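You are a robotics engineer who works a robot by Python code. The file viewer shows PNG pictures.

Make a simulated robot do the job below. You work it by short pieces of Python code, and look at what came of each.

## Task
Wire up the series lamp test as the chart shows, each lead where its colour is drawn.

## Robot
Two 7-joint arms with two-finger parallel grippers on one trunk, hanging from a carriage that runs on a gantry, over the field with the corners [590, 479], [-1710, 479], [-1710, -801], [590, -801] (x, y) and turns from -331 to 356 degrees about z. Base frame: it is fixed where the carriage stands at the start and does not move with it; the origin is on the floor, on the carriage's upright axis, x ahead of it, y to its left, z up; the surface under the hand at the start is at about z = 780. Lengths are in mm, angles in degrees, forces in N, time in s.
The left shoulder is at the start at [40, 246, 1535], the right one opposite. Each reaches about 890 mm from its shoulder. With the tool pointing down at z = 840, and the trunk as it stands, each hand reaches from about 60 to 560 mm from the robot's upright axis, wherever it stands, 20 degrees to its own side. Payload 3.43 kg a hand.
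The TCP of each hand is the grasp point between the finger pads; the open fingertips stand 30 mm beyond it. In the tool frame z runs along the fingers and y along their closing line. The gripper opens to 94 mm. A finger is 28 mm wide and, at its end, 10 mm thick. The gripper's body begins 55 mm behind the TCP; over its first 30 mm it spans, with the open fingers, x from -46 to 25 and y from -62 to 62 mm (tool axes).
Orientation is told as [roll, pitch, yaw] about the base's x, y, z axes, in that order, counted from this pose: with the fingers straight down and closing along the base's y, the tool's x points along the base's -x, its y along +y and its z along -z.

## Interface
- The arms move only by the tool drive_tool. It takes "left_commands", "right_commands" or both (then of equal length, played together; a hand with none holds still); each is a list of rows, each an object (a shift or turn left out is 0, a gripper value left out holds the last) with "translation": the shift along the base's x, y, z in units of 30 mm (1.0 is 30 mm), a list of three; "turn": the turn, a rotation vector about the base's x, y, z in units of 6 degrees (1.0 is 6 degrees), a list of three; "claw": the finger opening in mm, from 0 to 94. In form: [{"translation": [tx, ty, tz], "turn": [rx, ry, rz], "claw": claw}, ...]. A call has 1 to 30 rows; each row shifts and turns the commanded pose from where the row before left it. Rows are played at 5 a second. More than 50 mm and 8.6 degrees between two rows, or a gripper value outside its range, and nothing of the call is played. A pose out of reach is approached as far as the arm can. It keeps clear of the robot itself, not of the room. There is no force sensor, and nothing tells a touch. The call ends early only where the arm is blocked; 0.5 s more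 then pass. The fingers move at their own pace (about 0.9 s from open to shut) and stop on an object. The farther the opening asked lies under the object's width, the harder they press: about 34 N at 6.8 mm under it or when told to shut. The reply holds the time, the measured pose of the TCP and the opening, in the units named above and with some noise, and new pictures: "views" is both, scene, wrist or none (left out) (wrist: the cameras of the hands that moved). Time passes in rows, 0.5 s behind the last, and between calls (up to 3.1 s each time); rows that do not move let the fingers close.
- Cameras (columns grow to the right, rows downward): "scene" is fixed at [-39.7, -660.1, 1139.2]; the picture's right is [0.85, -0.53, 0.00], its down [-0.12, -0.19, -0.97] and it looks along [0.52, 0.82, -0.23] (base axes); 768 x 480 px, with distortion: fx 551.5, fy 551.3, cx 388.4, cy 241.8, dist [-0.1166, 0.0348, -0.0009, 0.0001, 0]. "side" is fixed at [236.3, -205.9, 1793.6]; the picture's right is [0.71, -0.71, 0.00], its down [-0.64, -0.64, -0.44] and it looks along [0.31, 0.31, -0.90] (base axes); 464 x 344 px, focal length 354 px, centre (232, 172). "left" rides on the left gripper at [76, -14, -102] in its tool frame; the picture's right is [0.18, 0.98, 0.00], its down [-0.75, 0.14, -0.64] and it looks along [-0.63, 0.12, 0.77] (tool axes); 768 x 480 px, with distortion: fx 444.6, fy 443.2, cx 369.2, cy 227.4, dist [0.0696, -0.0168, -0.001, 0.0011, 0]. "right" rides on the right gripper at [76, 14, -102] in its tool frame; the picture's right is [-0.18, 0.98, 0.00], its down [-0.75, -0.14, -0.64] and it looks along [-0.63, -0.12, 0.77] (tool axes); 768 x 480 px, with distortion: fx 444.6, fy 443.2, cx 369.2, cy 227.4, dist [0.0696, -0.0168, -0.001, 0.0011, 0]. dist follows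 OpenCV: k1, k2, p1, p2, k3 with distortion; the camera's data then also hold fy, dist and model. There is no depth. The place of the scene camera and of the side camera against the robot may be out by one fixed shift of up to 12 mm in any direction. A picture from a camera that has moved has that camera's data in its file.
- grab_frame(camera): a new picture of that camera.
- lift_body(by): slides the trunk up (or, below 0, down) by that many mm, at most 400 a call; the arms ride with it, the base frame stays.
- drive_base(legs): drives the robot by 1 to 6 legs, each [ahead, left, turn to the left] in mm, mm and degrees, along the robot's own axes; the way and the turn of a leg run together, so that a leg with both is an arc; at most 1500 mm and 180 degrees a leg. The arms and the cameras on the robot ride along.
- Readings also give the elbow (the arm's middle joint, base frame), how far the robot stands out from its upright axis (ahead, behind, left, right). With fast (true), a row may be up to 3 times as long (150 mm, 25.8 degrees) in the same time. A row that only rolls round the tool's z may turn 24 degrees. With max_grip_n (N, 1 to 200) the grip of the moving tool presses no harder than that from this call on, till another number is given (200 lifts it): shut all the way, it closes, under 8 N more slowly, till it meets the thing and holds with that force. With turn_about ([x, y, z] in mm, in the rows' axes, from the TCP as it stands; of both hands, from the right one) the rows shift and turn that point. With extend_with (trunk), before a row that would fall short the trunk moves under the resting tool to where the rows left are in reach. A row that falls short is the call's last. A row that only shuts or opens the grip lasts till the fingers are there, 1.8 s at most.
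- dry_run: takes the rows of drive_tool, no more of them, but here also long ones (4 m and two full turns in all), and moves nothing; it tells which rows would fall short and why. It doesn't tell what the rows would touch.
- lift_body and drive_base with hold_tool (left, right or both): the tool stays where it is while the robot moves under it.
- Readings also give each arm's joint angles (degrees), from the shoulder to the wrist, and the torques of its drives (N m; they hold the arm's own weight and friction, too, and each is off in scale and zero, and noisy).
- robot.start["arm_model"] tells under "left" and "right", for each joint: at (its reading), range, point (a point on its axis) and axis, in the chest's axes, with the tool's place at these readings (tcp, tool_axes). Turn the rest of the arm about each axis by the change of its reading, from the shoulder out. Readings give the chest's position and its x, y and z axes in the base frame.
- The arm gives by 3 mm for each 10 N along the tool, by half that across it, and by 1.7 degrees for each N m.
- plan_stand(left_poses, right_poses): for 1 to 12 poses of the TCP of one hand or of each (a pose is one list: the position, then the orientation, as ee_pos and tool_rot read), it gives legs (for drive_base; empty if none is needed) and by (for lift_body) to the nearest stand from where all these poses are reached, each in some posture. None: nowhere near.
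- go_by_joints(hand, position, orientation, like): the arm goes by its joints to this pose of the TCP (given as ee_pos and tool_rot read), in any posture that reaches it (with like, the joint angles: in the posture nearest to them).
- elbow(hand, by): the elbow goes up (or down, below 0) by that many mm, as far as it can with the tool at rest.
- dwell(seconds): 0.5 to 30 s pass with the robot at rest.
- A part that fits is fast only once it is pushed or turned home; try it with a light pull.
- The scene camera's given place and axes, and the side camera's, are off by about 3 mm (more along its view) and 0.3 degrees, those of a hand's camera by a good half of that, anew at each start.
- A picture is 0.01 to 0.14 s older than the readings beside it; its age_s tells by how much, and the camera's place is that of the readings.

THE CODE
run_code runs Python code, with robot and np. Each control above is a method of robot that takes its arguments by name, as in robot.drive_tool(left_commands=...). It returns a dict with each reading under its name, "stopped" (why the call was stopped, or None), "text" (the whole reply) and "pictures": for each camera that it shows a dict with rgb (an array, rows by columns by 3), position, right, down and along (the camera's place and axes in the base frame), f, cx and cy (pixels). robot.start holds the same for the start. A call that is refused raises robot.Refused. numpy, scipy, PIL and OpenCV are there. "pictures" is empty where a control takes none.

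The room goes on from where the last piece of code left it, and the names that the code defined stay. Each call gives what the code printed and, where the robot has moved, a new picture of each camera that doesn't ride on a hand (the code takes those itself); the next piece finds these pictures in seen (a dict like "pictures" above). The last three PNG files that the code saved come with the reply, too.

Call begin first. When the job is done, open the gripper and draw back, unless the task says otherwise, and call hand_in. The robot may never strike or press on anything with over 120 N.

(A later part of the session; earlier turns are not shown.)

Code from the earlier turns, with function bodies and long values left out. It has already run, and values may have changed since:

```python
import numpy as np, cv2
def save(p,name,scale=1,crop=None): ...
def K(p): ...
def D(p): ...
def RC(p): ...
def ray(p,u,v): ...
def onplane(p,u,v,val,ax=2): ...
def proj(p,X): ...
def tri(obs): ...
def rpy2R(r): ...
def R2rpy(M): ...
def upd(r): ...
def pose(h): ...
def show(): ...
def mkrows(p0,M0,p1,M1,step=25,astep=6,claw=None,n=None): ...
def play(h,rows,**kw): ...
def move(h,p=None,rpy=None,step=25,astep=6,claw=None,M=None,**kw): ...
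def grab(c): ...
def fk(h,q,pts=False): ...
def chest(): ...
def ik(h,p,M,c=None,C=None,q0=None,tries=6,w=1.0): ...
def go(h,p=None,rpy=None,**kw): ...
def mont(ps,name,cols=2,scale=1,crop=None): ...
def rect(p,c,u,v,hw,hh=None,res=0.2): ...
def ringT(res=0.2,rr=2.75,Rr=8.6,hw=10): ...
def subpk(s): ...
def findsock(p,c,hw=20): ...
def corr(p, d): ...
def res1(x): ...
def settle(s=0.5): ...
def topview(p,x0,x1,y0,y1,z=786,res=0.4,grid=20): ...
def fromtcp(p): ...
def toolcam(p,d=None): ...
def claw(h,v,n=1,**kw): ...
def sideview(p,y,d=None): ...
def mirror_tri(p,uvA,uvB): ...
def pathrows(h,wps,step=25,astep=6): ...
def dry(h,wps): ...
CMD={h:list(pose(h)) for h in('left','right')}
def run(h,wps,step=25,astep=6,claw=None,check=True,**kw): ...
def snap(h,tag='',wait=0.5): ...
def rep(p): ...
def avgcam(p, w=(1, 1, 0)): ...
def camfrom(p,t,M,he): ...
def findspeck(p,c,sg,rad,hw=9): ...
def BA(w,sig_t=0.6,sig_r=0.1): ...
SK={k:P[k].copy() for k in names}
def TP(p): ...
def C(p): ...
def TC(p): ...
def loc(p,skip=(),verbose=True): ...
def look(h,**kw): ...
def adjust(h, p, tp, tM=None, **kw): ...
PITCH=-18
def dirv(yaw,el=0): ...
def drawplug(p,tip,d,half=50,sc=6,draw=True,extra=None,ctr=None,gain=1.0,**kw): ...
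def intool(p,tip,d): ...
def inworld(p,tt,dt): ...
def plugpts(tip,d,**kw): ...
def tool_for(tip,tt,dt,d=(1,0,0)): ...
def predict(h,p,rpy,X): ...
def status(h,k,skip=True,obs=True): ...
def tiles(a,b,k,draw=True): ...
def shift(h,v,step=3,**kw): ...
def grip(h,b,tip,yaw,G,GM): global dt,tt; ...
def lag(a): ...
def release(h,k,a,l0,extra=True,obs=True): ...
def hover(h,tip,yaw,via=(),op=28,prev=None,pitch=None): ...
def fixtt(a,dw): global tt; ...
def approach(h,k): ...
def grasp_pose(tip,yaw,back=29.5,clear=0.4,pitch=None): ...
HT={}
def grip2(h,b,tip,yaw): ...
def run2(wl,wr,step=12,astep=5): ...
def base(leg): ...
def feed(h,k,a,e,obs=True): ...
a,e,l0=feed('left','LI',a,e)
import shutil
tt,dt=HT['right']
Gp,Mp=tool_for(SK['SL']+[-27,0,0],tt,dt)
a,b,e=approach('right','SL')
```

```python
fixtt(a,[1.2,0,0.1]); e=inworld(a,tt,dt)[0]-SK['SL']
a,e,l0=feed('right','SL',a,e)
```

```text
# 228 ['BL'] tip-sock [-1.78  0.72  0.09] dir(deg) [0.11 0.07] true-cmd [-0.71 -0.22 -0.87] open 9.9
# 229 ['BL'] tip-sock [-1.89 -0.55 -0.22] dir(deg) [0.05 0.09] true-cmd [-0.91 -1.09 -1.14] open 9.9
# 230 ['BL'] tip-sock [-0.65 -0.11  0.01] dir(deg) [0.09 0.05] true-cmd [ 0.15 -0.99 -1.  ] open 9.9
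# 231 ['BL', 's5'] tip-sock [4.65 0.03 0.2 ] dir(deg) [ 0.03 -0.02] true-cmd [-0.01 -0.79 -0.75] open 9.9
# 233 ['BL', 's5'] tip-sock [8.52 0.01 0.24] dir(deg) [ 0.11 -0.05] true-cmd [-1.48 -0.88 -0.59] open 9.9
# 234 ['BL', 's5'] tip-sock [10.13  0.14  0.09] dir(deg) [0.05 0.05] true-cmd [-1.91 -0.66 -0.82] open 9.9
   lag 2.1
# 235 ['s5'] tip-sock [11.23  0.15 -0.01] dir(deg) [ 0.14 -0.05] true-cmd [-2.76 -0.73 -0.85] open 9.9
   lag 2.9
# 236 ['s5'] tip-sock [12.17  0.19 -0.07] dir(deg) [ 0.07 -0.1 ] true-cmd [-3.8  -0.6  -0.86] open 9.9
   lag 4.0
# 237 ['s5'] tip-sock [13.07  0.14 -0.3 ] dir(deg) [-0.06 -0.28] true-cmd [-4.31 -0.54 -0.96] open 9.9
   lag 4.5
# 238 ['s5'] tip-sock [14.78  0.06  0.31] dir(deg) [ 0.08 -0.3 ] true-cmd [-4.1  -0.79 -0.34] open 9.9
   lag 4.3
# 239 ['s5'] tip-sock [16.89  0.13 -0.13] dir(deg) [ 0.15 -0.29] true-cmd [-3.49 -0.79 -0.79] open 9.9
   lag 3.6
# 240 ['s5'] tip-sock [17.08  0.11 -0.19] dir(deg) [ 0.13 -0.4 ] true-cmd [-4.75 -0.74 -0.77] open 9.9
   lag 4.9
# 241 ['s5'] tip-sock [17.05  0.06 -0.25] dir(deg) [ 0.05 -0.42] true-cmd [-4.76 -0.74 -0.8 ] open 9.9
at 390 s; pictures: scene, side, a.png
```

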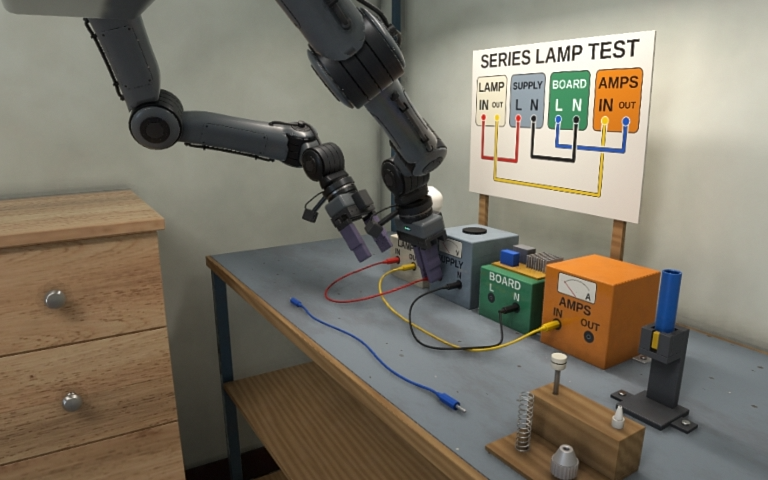

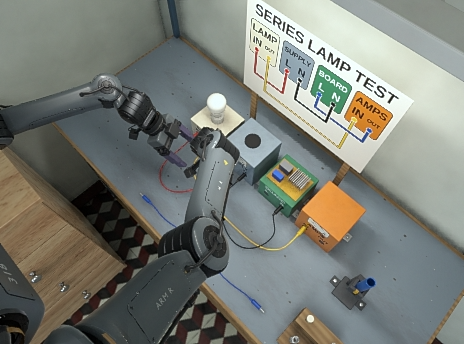

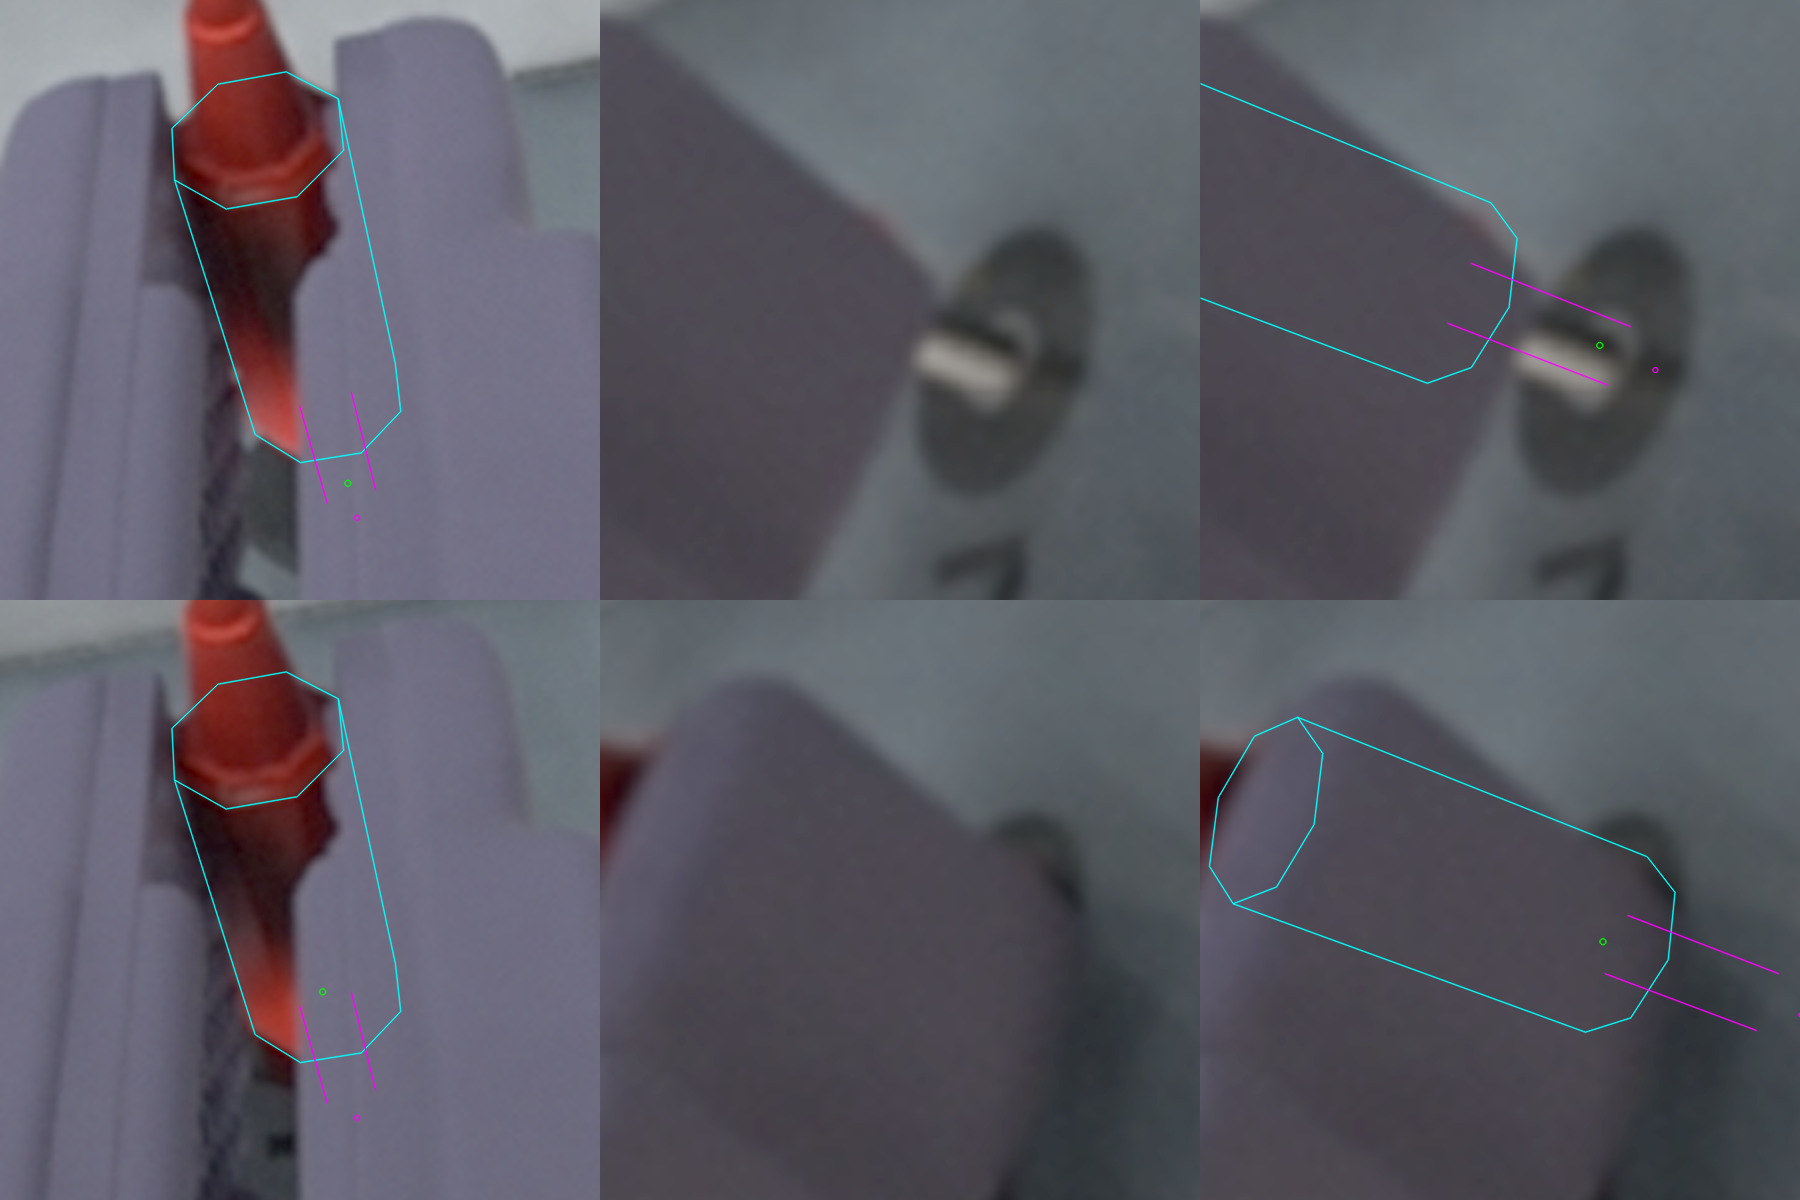

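```python
a,b=release('right','SL',a,l0-0.3,extra=False); sl=a; shutil.copy('a.png','r.png')
run('right',[([520,140,920],None),([470,0,930],[0,-20,0])],claw=70)
run('left',[([500,310,910],[0,-30,-30]),([460,370,930],[0,-20,0])],claw=70)
base([-15,-120,0])
run('right',[([400,-130,900],[0,-15,-50]),([365,-120,890],[0,-12,-86])]); dR=look('right')
run('left',[([410,230,905],[0,-15,50]),([350,195,890],[0,-12,88])]); dL=look('left'); show()
mont([dL,dR],'b.png',1,1,(0,0,768,300))
mont([topview(C(dL),290,430,190,330,z=785.5,res=0.15,grid=10),topview(C(dR),300,440,-250,-110,z=785.5,res=0.15,grid=10)],'c.png',2)
```

```text
# 243 ['s5'] tip-sock [17.04  0.13 -0.04] dir(deg) [0.07 0.14] true-cmd [ 2.27 -0.74 -1.02] open 9.9
moved under pull -0.017584837277127008 pull lag 2.411004047558026
# 244 ['s5'] tip-sock [17.    0.05 -0.05] dir(deg) [ 0.05 -0.07] true-cmd [-0.57 -0.79 -0.87] open 9.9
# 245 right marks ['BL'] corr [ 0.07 -0.27  0.38] true [565.89 151.12 886.58] [  0.19 -17.87   0.01] true-cmd [ 1.02 -1.93  0.36] open 26.1
# 246 left marks ['BL'] corr [0.24 0.03 0.28] true [514.17 268.58 882.14] [ -0.04 -35.04 -60.08] true-cmd [1.17 0.58 2.14] open 80.0
['t: 403.0', 'trunk travel left (down, up): [-582.0, 199.0]', 'robot x, y, heading: [0.8, -2.3, 0.2]', 'stands out: [478.0, 94.0, 391.0, 465.0]', 'chest position: [-0.9, -0.8, 1429.1]', 'chest axes: [[1.0, 0.0041, -0.0001], [-0.0041, 1.0, -0.0003], [0.0001, 0.0003, 1.0]]']
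# 247 left marks ['s1', 'n1', 'n4'] corr [-0.06 -0.23 -0.  ] true [445.9  247.76 931.18] [  0.19 -19.92  -0.01] true-cmd [-0.06 -0.23 -0.  ] open 69.9
# 248 right marks ['BL', 's6', 's9', 's10'] corr [-0.21  0.14 -0.31] true [ 454.9  -122.53  928.34] [  0.2  -20.03  -0.18] true-cmd [-0.21  0.14 -0.31] open 69.9
left [445.7, 248.7, 930.5] [0.2, -19.9, 0.0] 69.9 q [-3.3, 14.5, -2.2, 103.8, -50.2, -73.8, 56.7] elb [49.9, 329.1, 1097.3]
right [455.7, -122.6, 928.5] [0.2, -20.0, -0.1] 69.9 q [26.8, 27.7, -50.9, 96.0, -63.7, -64.7, 114.5] elb [199.6, -383.2, 1159.9]
t 403.7 chest [-0.9, -1.0, 1429.1] [0.7, -2.8, 0.2]
# 249 right marks ['s6', 's9'] corr [ 0.63  0.3  -0.03] true [ 366.23 -118.34  889.58] [ -0.11 -11.88 -86.18] true-cmd [ 1.23  1.66 -0.42] open 69.9
# 250 left marks ['s1', 's3', 's4', 'n1'] corr [-0.44 -0.42 -0.52] true [348.44 194.86 891.46] [  0.04 -12.22  88.06] true-cmd [-1.56 -0.14  1.46] open 69.9
left [348.1, 195.3, 891.2] [0.1, -12.2, 88.1] 69.9 q [-6.7, 16.4, -27.5, 105.0, 3.0, -96.9, 114.2] elb [26.3, 324.8, 1096.4]
right [366.0, -119.2, 889.8] [-0.2, -11.9, -86.1] 69.9 q [0.1, 4.6, -22.8, 95.1, -43.6, -100.2, 152.5] elb [71.5, -261.7, 1090.7]
t 412.6 chest [-0.9, -1.0, 1429.1] [0.7, -2.8, 0.2]
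at 413 s; pictures: scene, side, r.png, b.png, c.png
```

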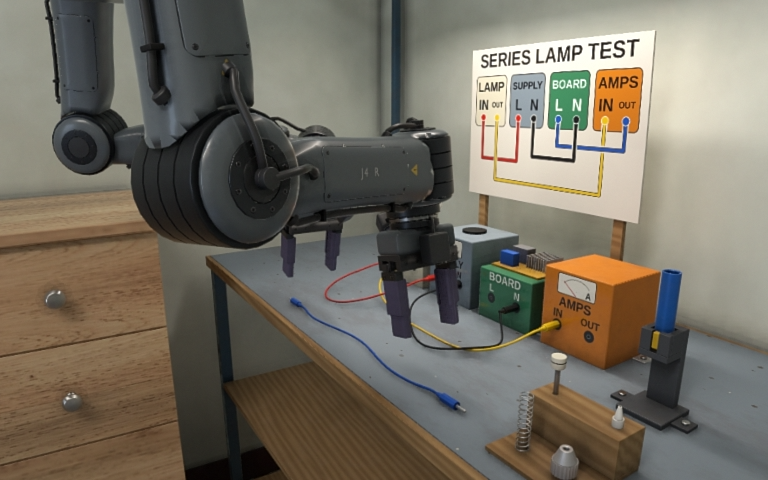

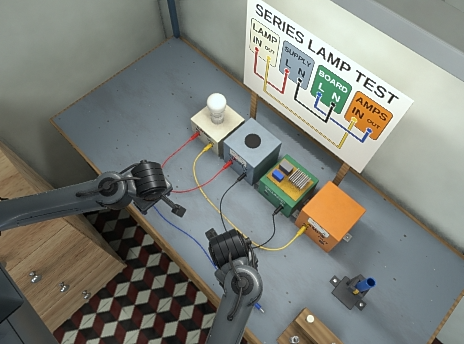

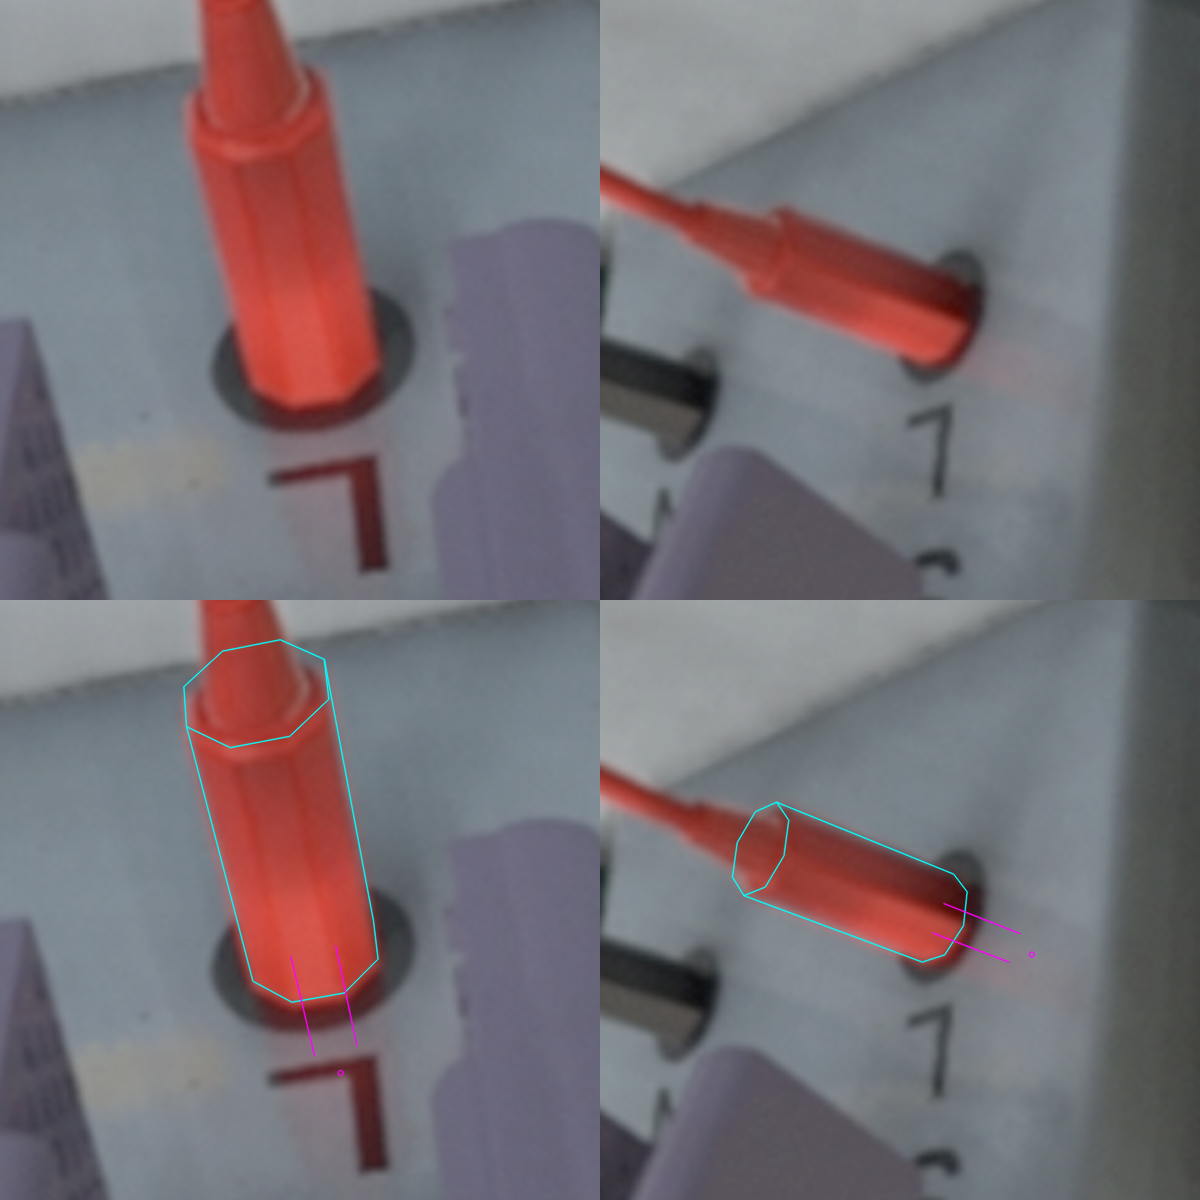

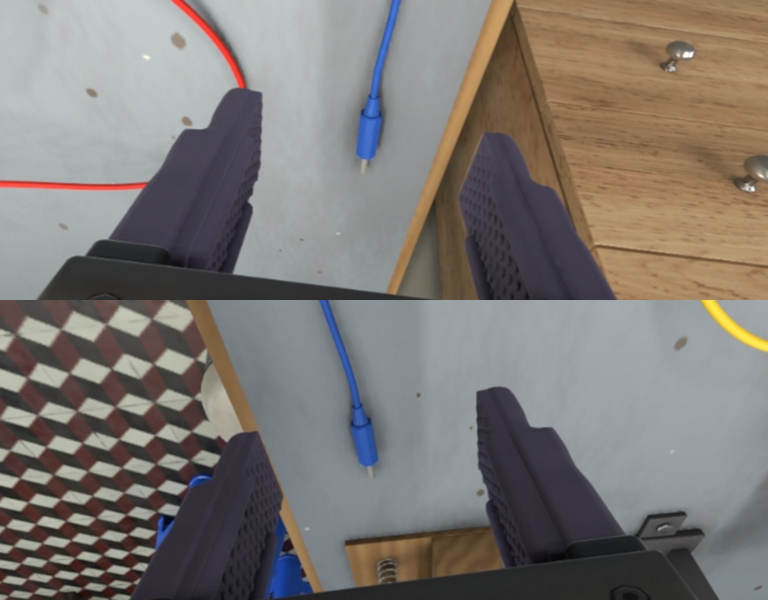

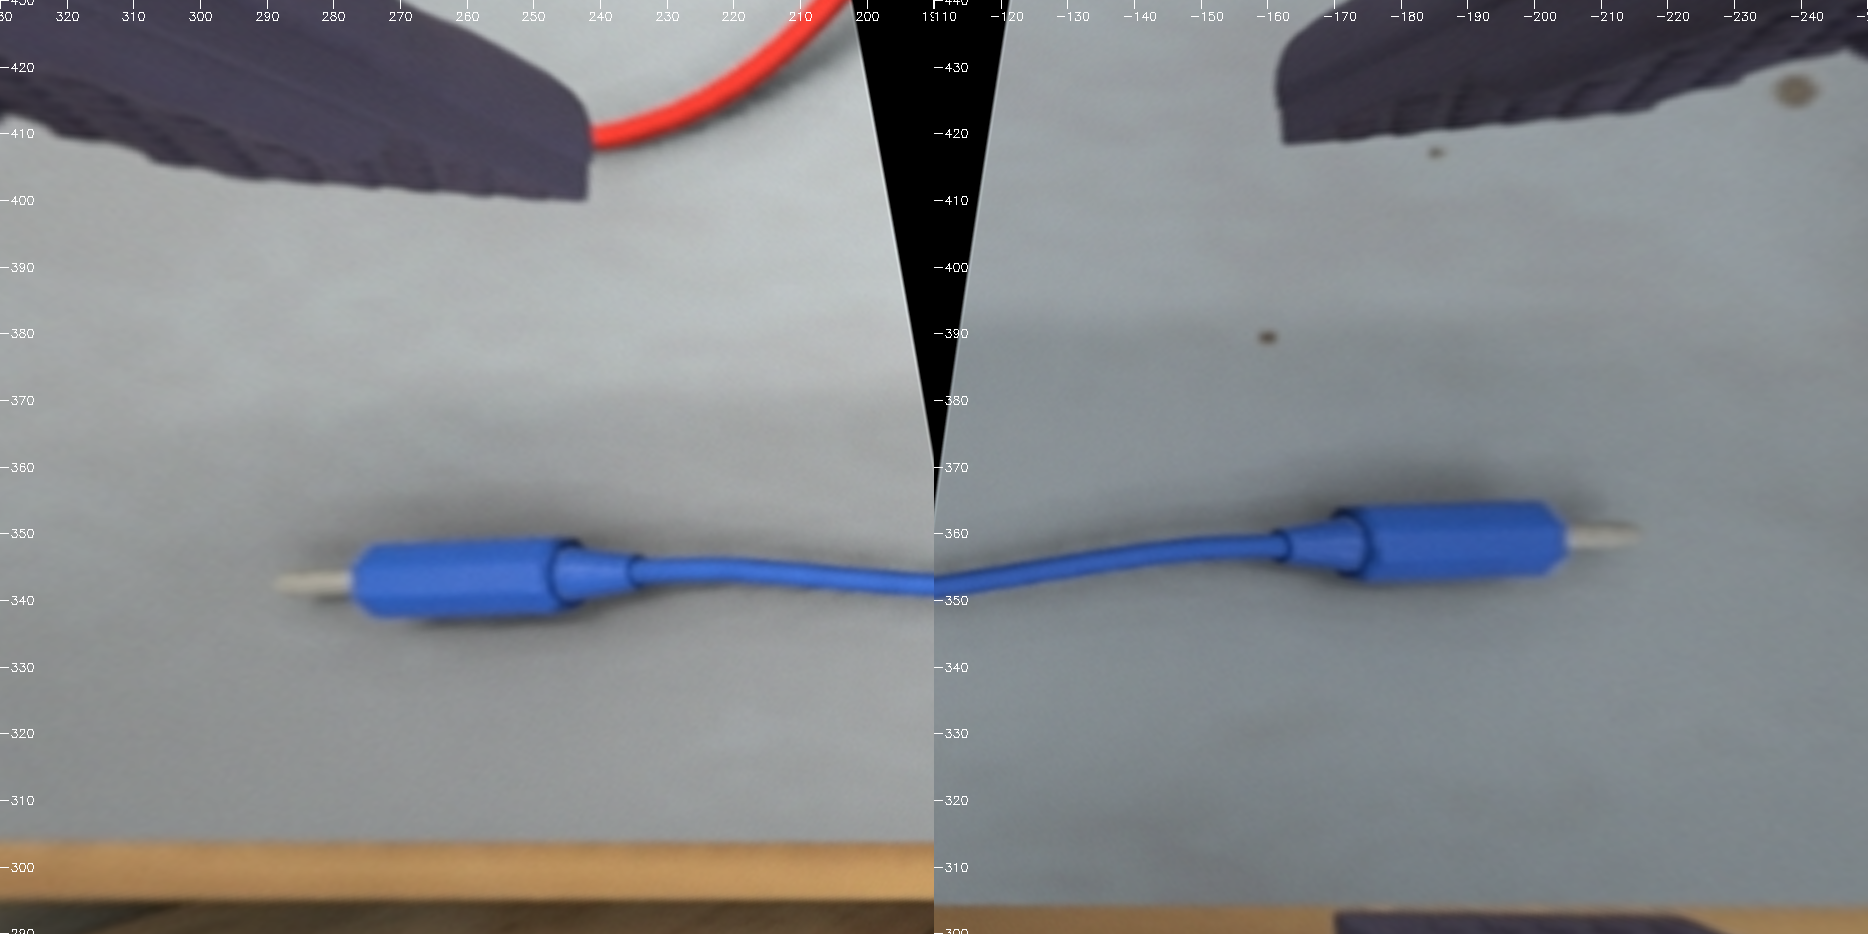

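```python
tipBL=np.array([342.4,288.7,785.5]); yawBL=92.2
tipBR=np.array([359.7,-215.7,785.5]); yawBR=-88.2
aL,bL=hover('left',tipBL,yawBL,op=26)
aR,bR=hover('right',tipBR,yawBR,op=26); show()
mont([drawplug(C(x),tipBL,dirv(yawBL),half=65,sc=5,gain=1.3) for x in(dL,aL,bL)]+[drawplug(C(x),tipBR,dirv(yawBR),half=65,sc=5,gain=1.3) for x in(dR,aR,bR)],'a.png',3)
mont([bL,bR],'b.png',2,1,(0,0,768,300))
```

```text
# 251 left marks ['s2', 'n5'] corr [ 0.26 -0.11  0.02] true [344.66 247.8  849.06] [  0.14 -18.04  92.14] true-cmd [0.67 0.52 0.9 ] open 25.9
# 252 left marks ['s2', 'n5'] corr [-0.1  -0.51 -0.58] true [344.01 247.3  824.59] [  0.1  -18.    92.14] true-cmd [0.68 0.55 0.33] open 25.9
# 253 right marks ['s7', 's11'] corr [-0.16 -0.32 -0.14] true [ 358.54 -173.36  848.41] [ -0.13 -17.86 -88.03] true-cmd [0.14 0.9  0.25] open 26.2
# 254 right marks ['s7', 's11'] corr [ 0.48  0.18 -0.03] true [ 357.92 -174.51  824.55] [  0.29 -18.2  -88.2 ] true-cmd [-0.33  0.65 -0.35] open 26.2
left [344.1, 247.4, 824.8] [0.1, -18.0, 92.2] 25.9 q [-5.3, 20.3, -30.2, 93.2, 6.1, -88.3, 117.7] elb [36.6, 346.2, 1104.8]
right [357.5, -174.6, 823.5] [0.3, -18.1, -88.2] 26.2 q [3.0, 16.5, -35.4, 87.7, -26.3, -90.5, 149.4] elb [82.6, -326.3, 1097.3]
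t 421.3 chest [-0.9, -1.0, 1429.1] [0.7, -2.8, 0.2]
at 421 s; pictures: scene, side, a.png, b.png
```

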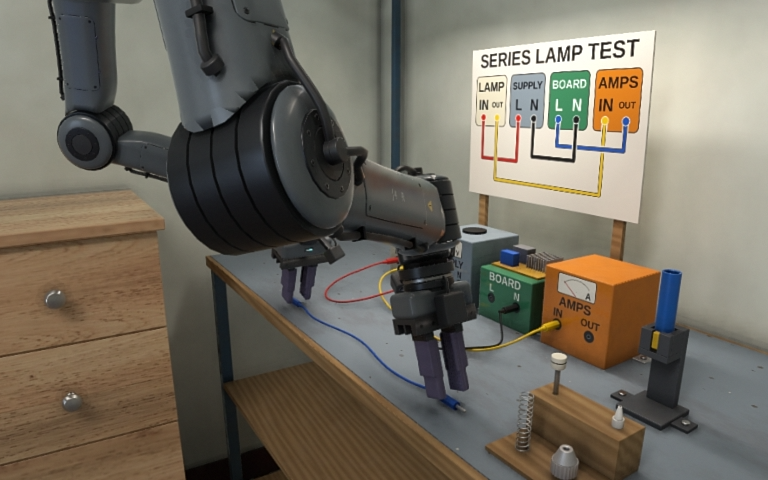

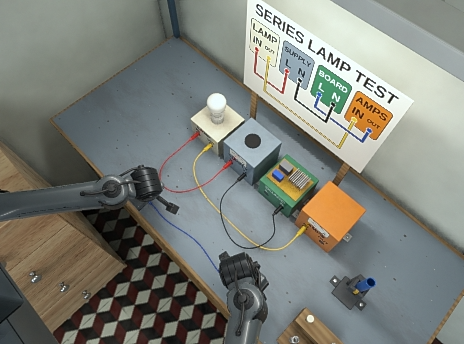

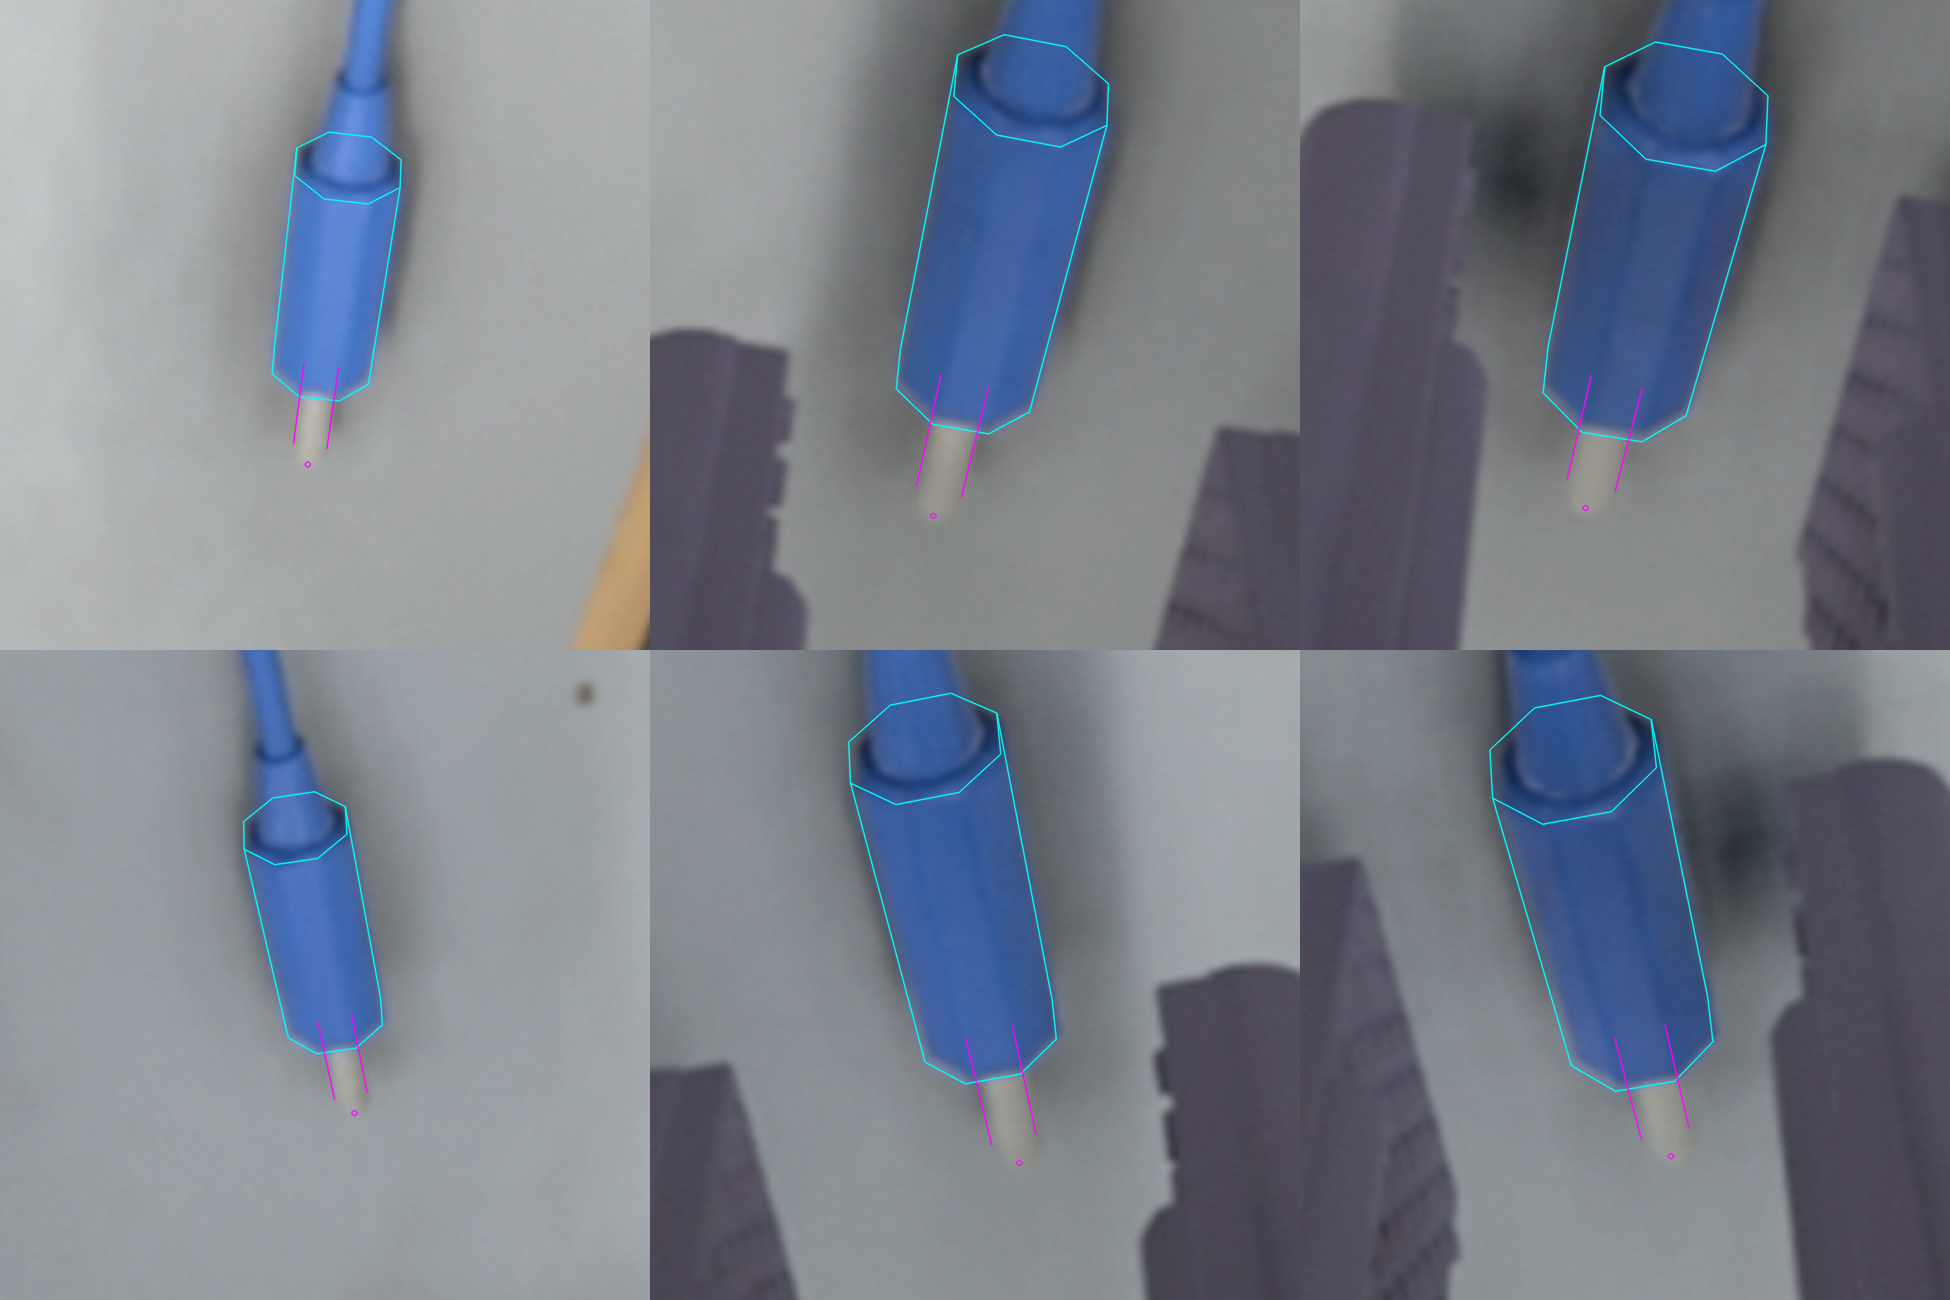

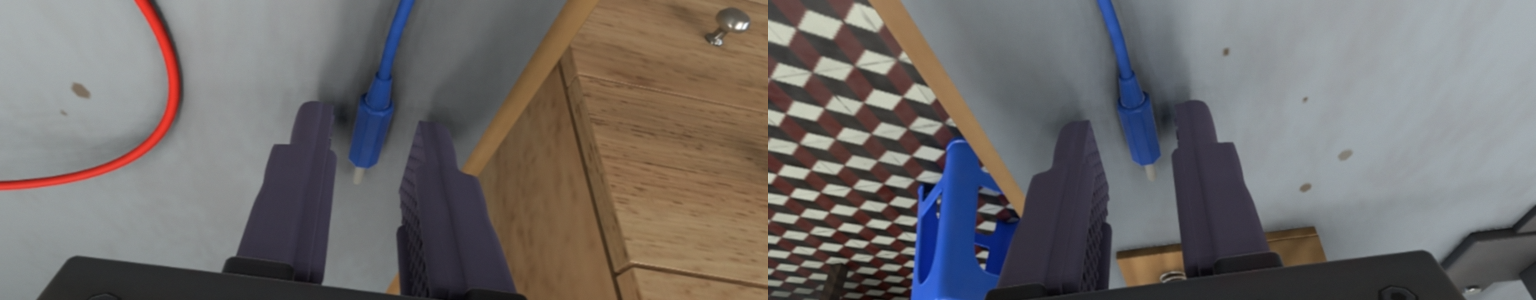

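```python
cL,eL=grip2('left',bL,tipBL,yawBL); cR,eR=grip2('right',bR,tipBR,yawBR)
run2([(CMD['left'][0]+[0,-4,35],None),([385,225,885],[0,PITCH,75]),([480,120,888],[0,PITCH,25])],
     [(CMD['right'][0]+[0,4,35],None),([395,-160,885],[0,PITCH,-70]),([485,-185,888],[0,PITCH,-20])])
fL=look('left');fR=look('right')
mont([drawplug(C(x),*inworld(x,*HT[x['h']]),half=60,sc=5,gain=1.5) for x in(cL,eL,fL,cR,eR,fR)],'g.png',3)
tt,dt=HT['left']
Gp,Mp=tool_for(SK['BL']+[-27,0,0],tt,dt)
run2([([515,40,882],[0,PITCH,8]),([522,5,864],[0,PITCH,0]),(Gp,Mp)],[([500,-180,884],[0,-20,-5]),([505,-155,882],[0,-26,15]),([510,-140,880],[0,-28,24])],step=10,astep=4)
a,b,e=approach('left','BL'); mont([a,b],'b.png',1,1,(0,0,768,300)); show()
```

```text
# 255 left marks ['s2', 'n5'] corr [-0.02 -0.3  -0.16] true [344.05 248.07 812.85] [  0.08 -18.01  92.17] true-cmd [0.74 1.34 0.02] open 25.9
# 256 left marks ['s2', 'n5'] corr [-0.13 -0.11 -0.28] true [342.8  247.18 813.13] [ -0.29 -17.68  92.26] true-cmd [-0.51  0.45  0.3 ] open 9.9
tt [-30.21   0.06  38.59] [-0.95  0.    0.31]
# 257 right marks ['s7', 's11'] corr [-0.67  0.08 -0.42] true [ 359.68 -175.11  812.91] [ -0.24 -18.05 -88.15] true-cmd [ 0.95 -0.2  -0.6 ] open 26.3
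# 258 right marks ['s7', 's11'] corr [ 0.07  0.14 -0.76] true [ 360.25 -174.62  812.91] [ -0.02 -17.99 -88.19] true-cmd [ 1.51  0.3  -0.6 ] open 9.8
tt [-30.07  -1.13  38.64] [-0.95  0.    0.31]
# 259 left marks ['s1', 's2', 's3', 's4', 'n1', 'n3', 'n4', 'n5'] corr [-0.12  0.78 -0.69] true [479.19 121.28 885.99] [ -0.13 -18.02  25.12] true-cmd [-0.81  1.28 -2.01] open 9.9
# 260 right marks ['s10'] corr [-0.16 -0.98 -0.04] true [ 485.77 -185.1   886.82] [ -0.04 -18.06 -19.78] true-cmd [ 0.77 -0.1  -1.18] open 9.8
# 261 ['s5'] tip-sock [-27.85  -0.25  -1.18] dir(deg) [ 0.01 -0.15] true-cmd [-0.78 -0.19 -1.07] open 9.9
# 262 [] tip-sock [-7.27  0.4   0.22] dir(deg) [0.04 0.12] true-cmd [-1.11  0.04 -0.93] open 9.9
# 264 [] tip-sock [-2.95  0.39 -0.18] dir(deg) [-0.    0.12] true-cmd [-1.06  0.38 -1.18] open 9.9
['AO', 's10']
left [558.2, 5.1, 848.4] [0.3, -18.1, 0.0] 9.9 q [34.4, -0.2, -51.0, 50.1, -24.3, -58.4, 70.6] elb [249.4, 216.7, 1156.6]
right [510.3, -138.8, 877.9] [0.2, -28.2, 23.9] 9.8 q [30.3, 34.0, -62.0, 85.6, -31.6, -41.0, 70.5] elb [203.1, -412.2, 1181.7]
t 440.5 chest [-0.9, -1.0, 1429.0] [0.7, -2.8, 0.2]
at 441 s; pictures: scene, side, g.png, a.png, b.png
```

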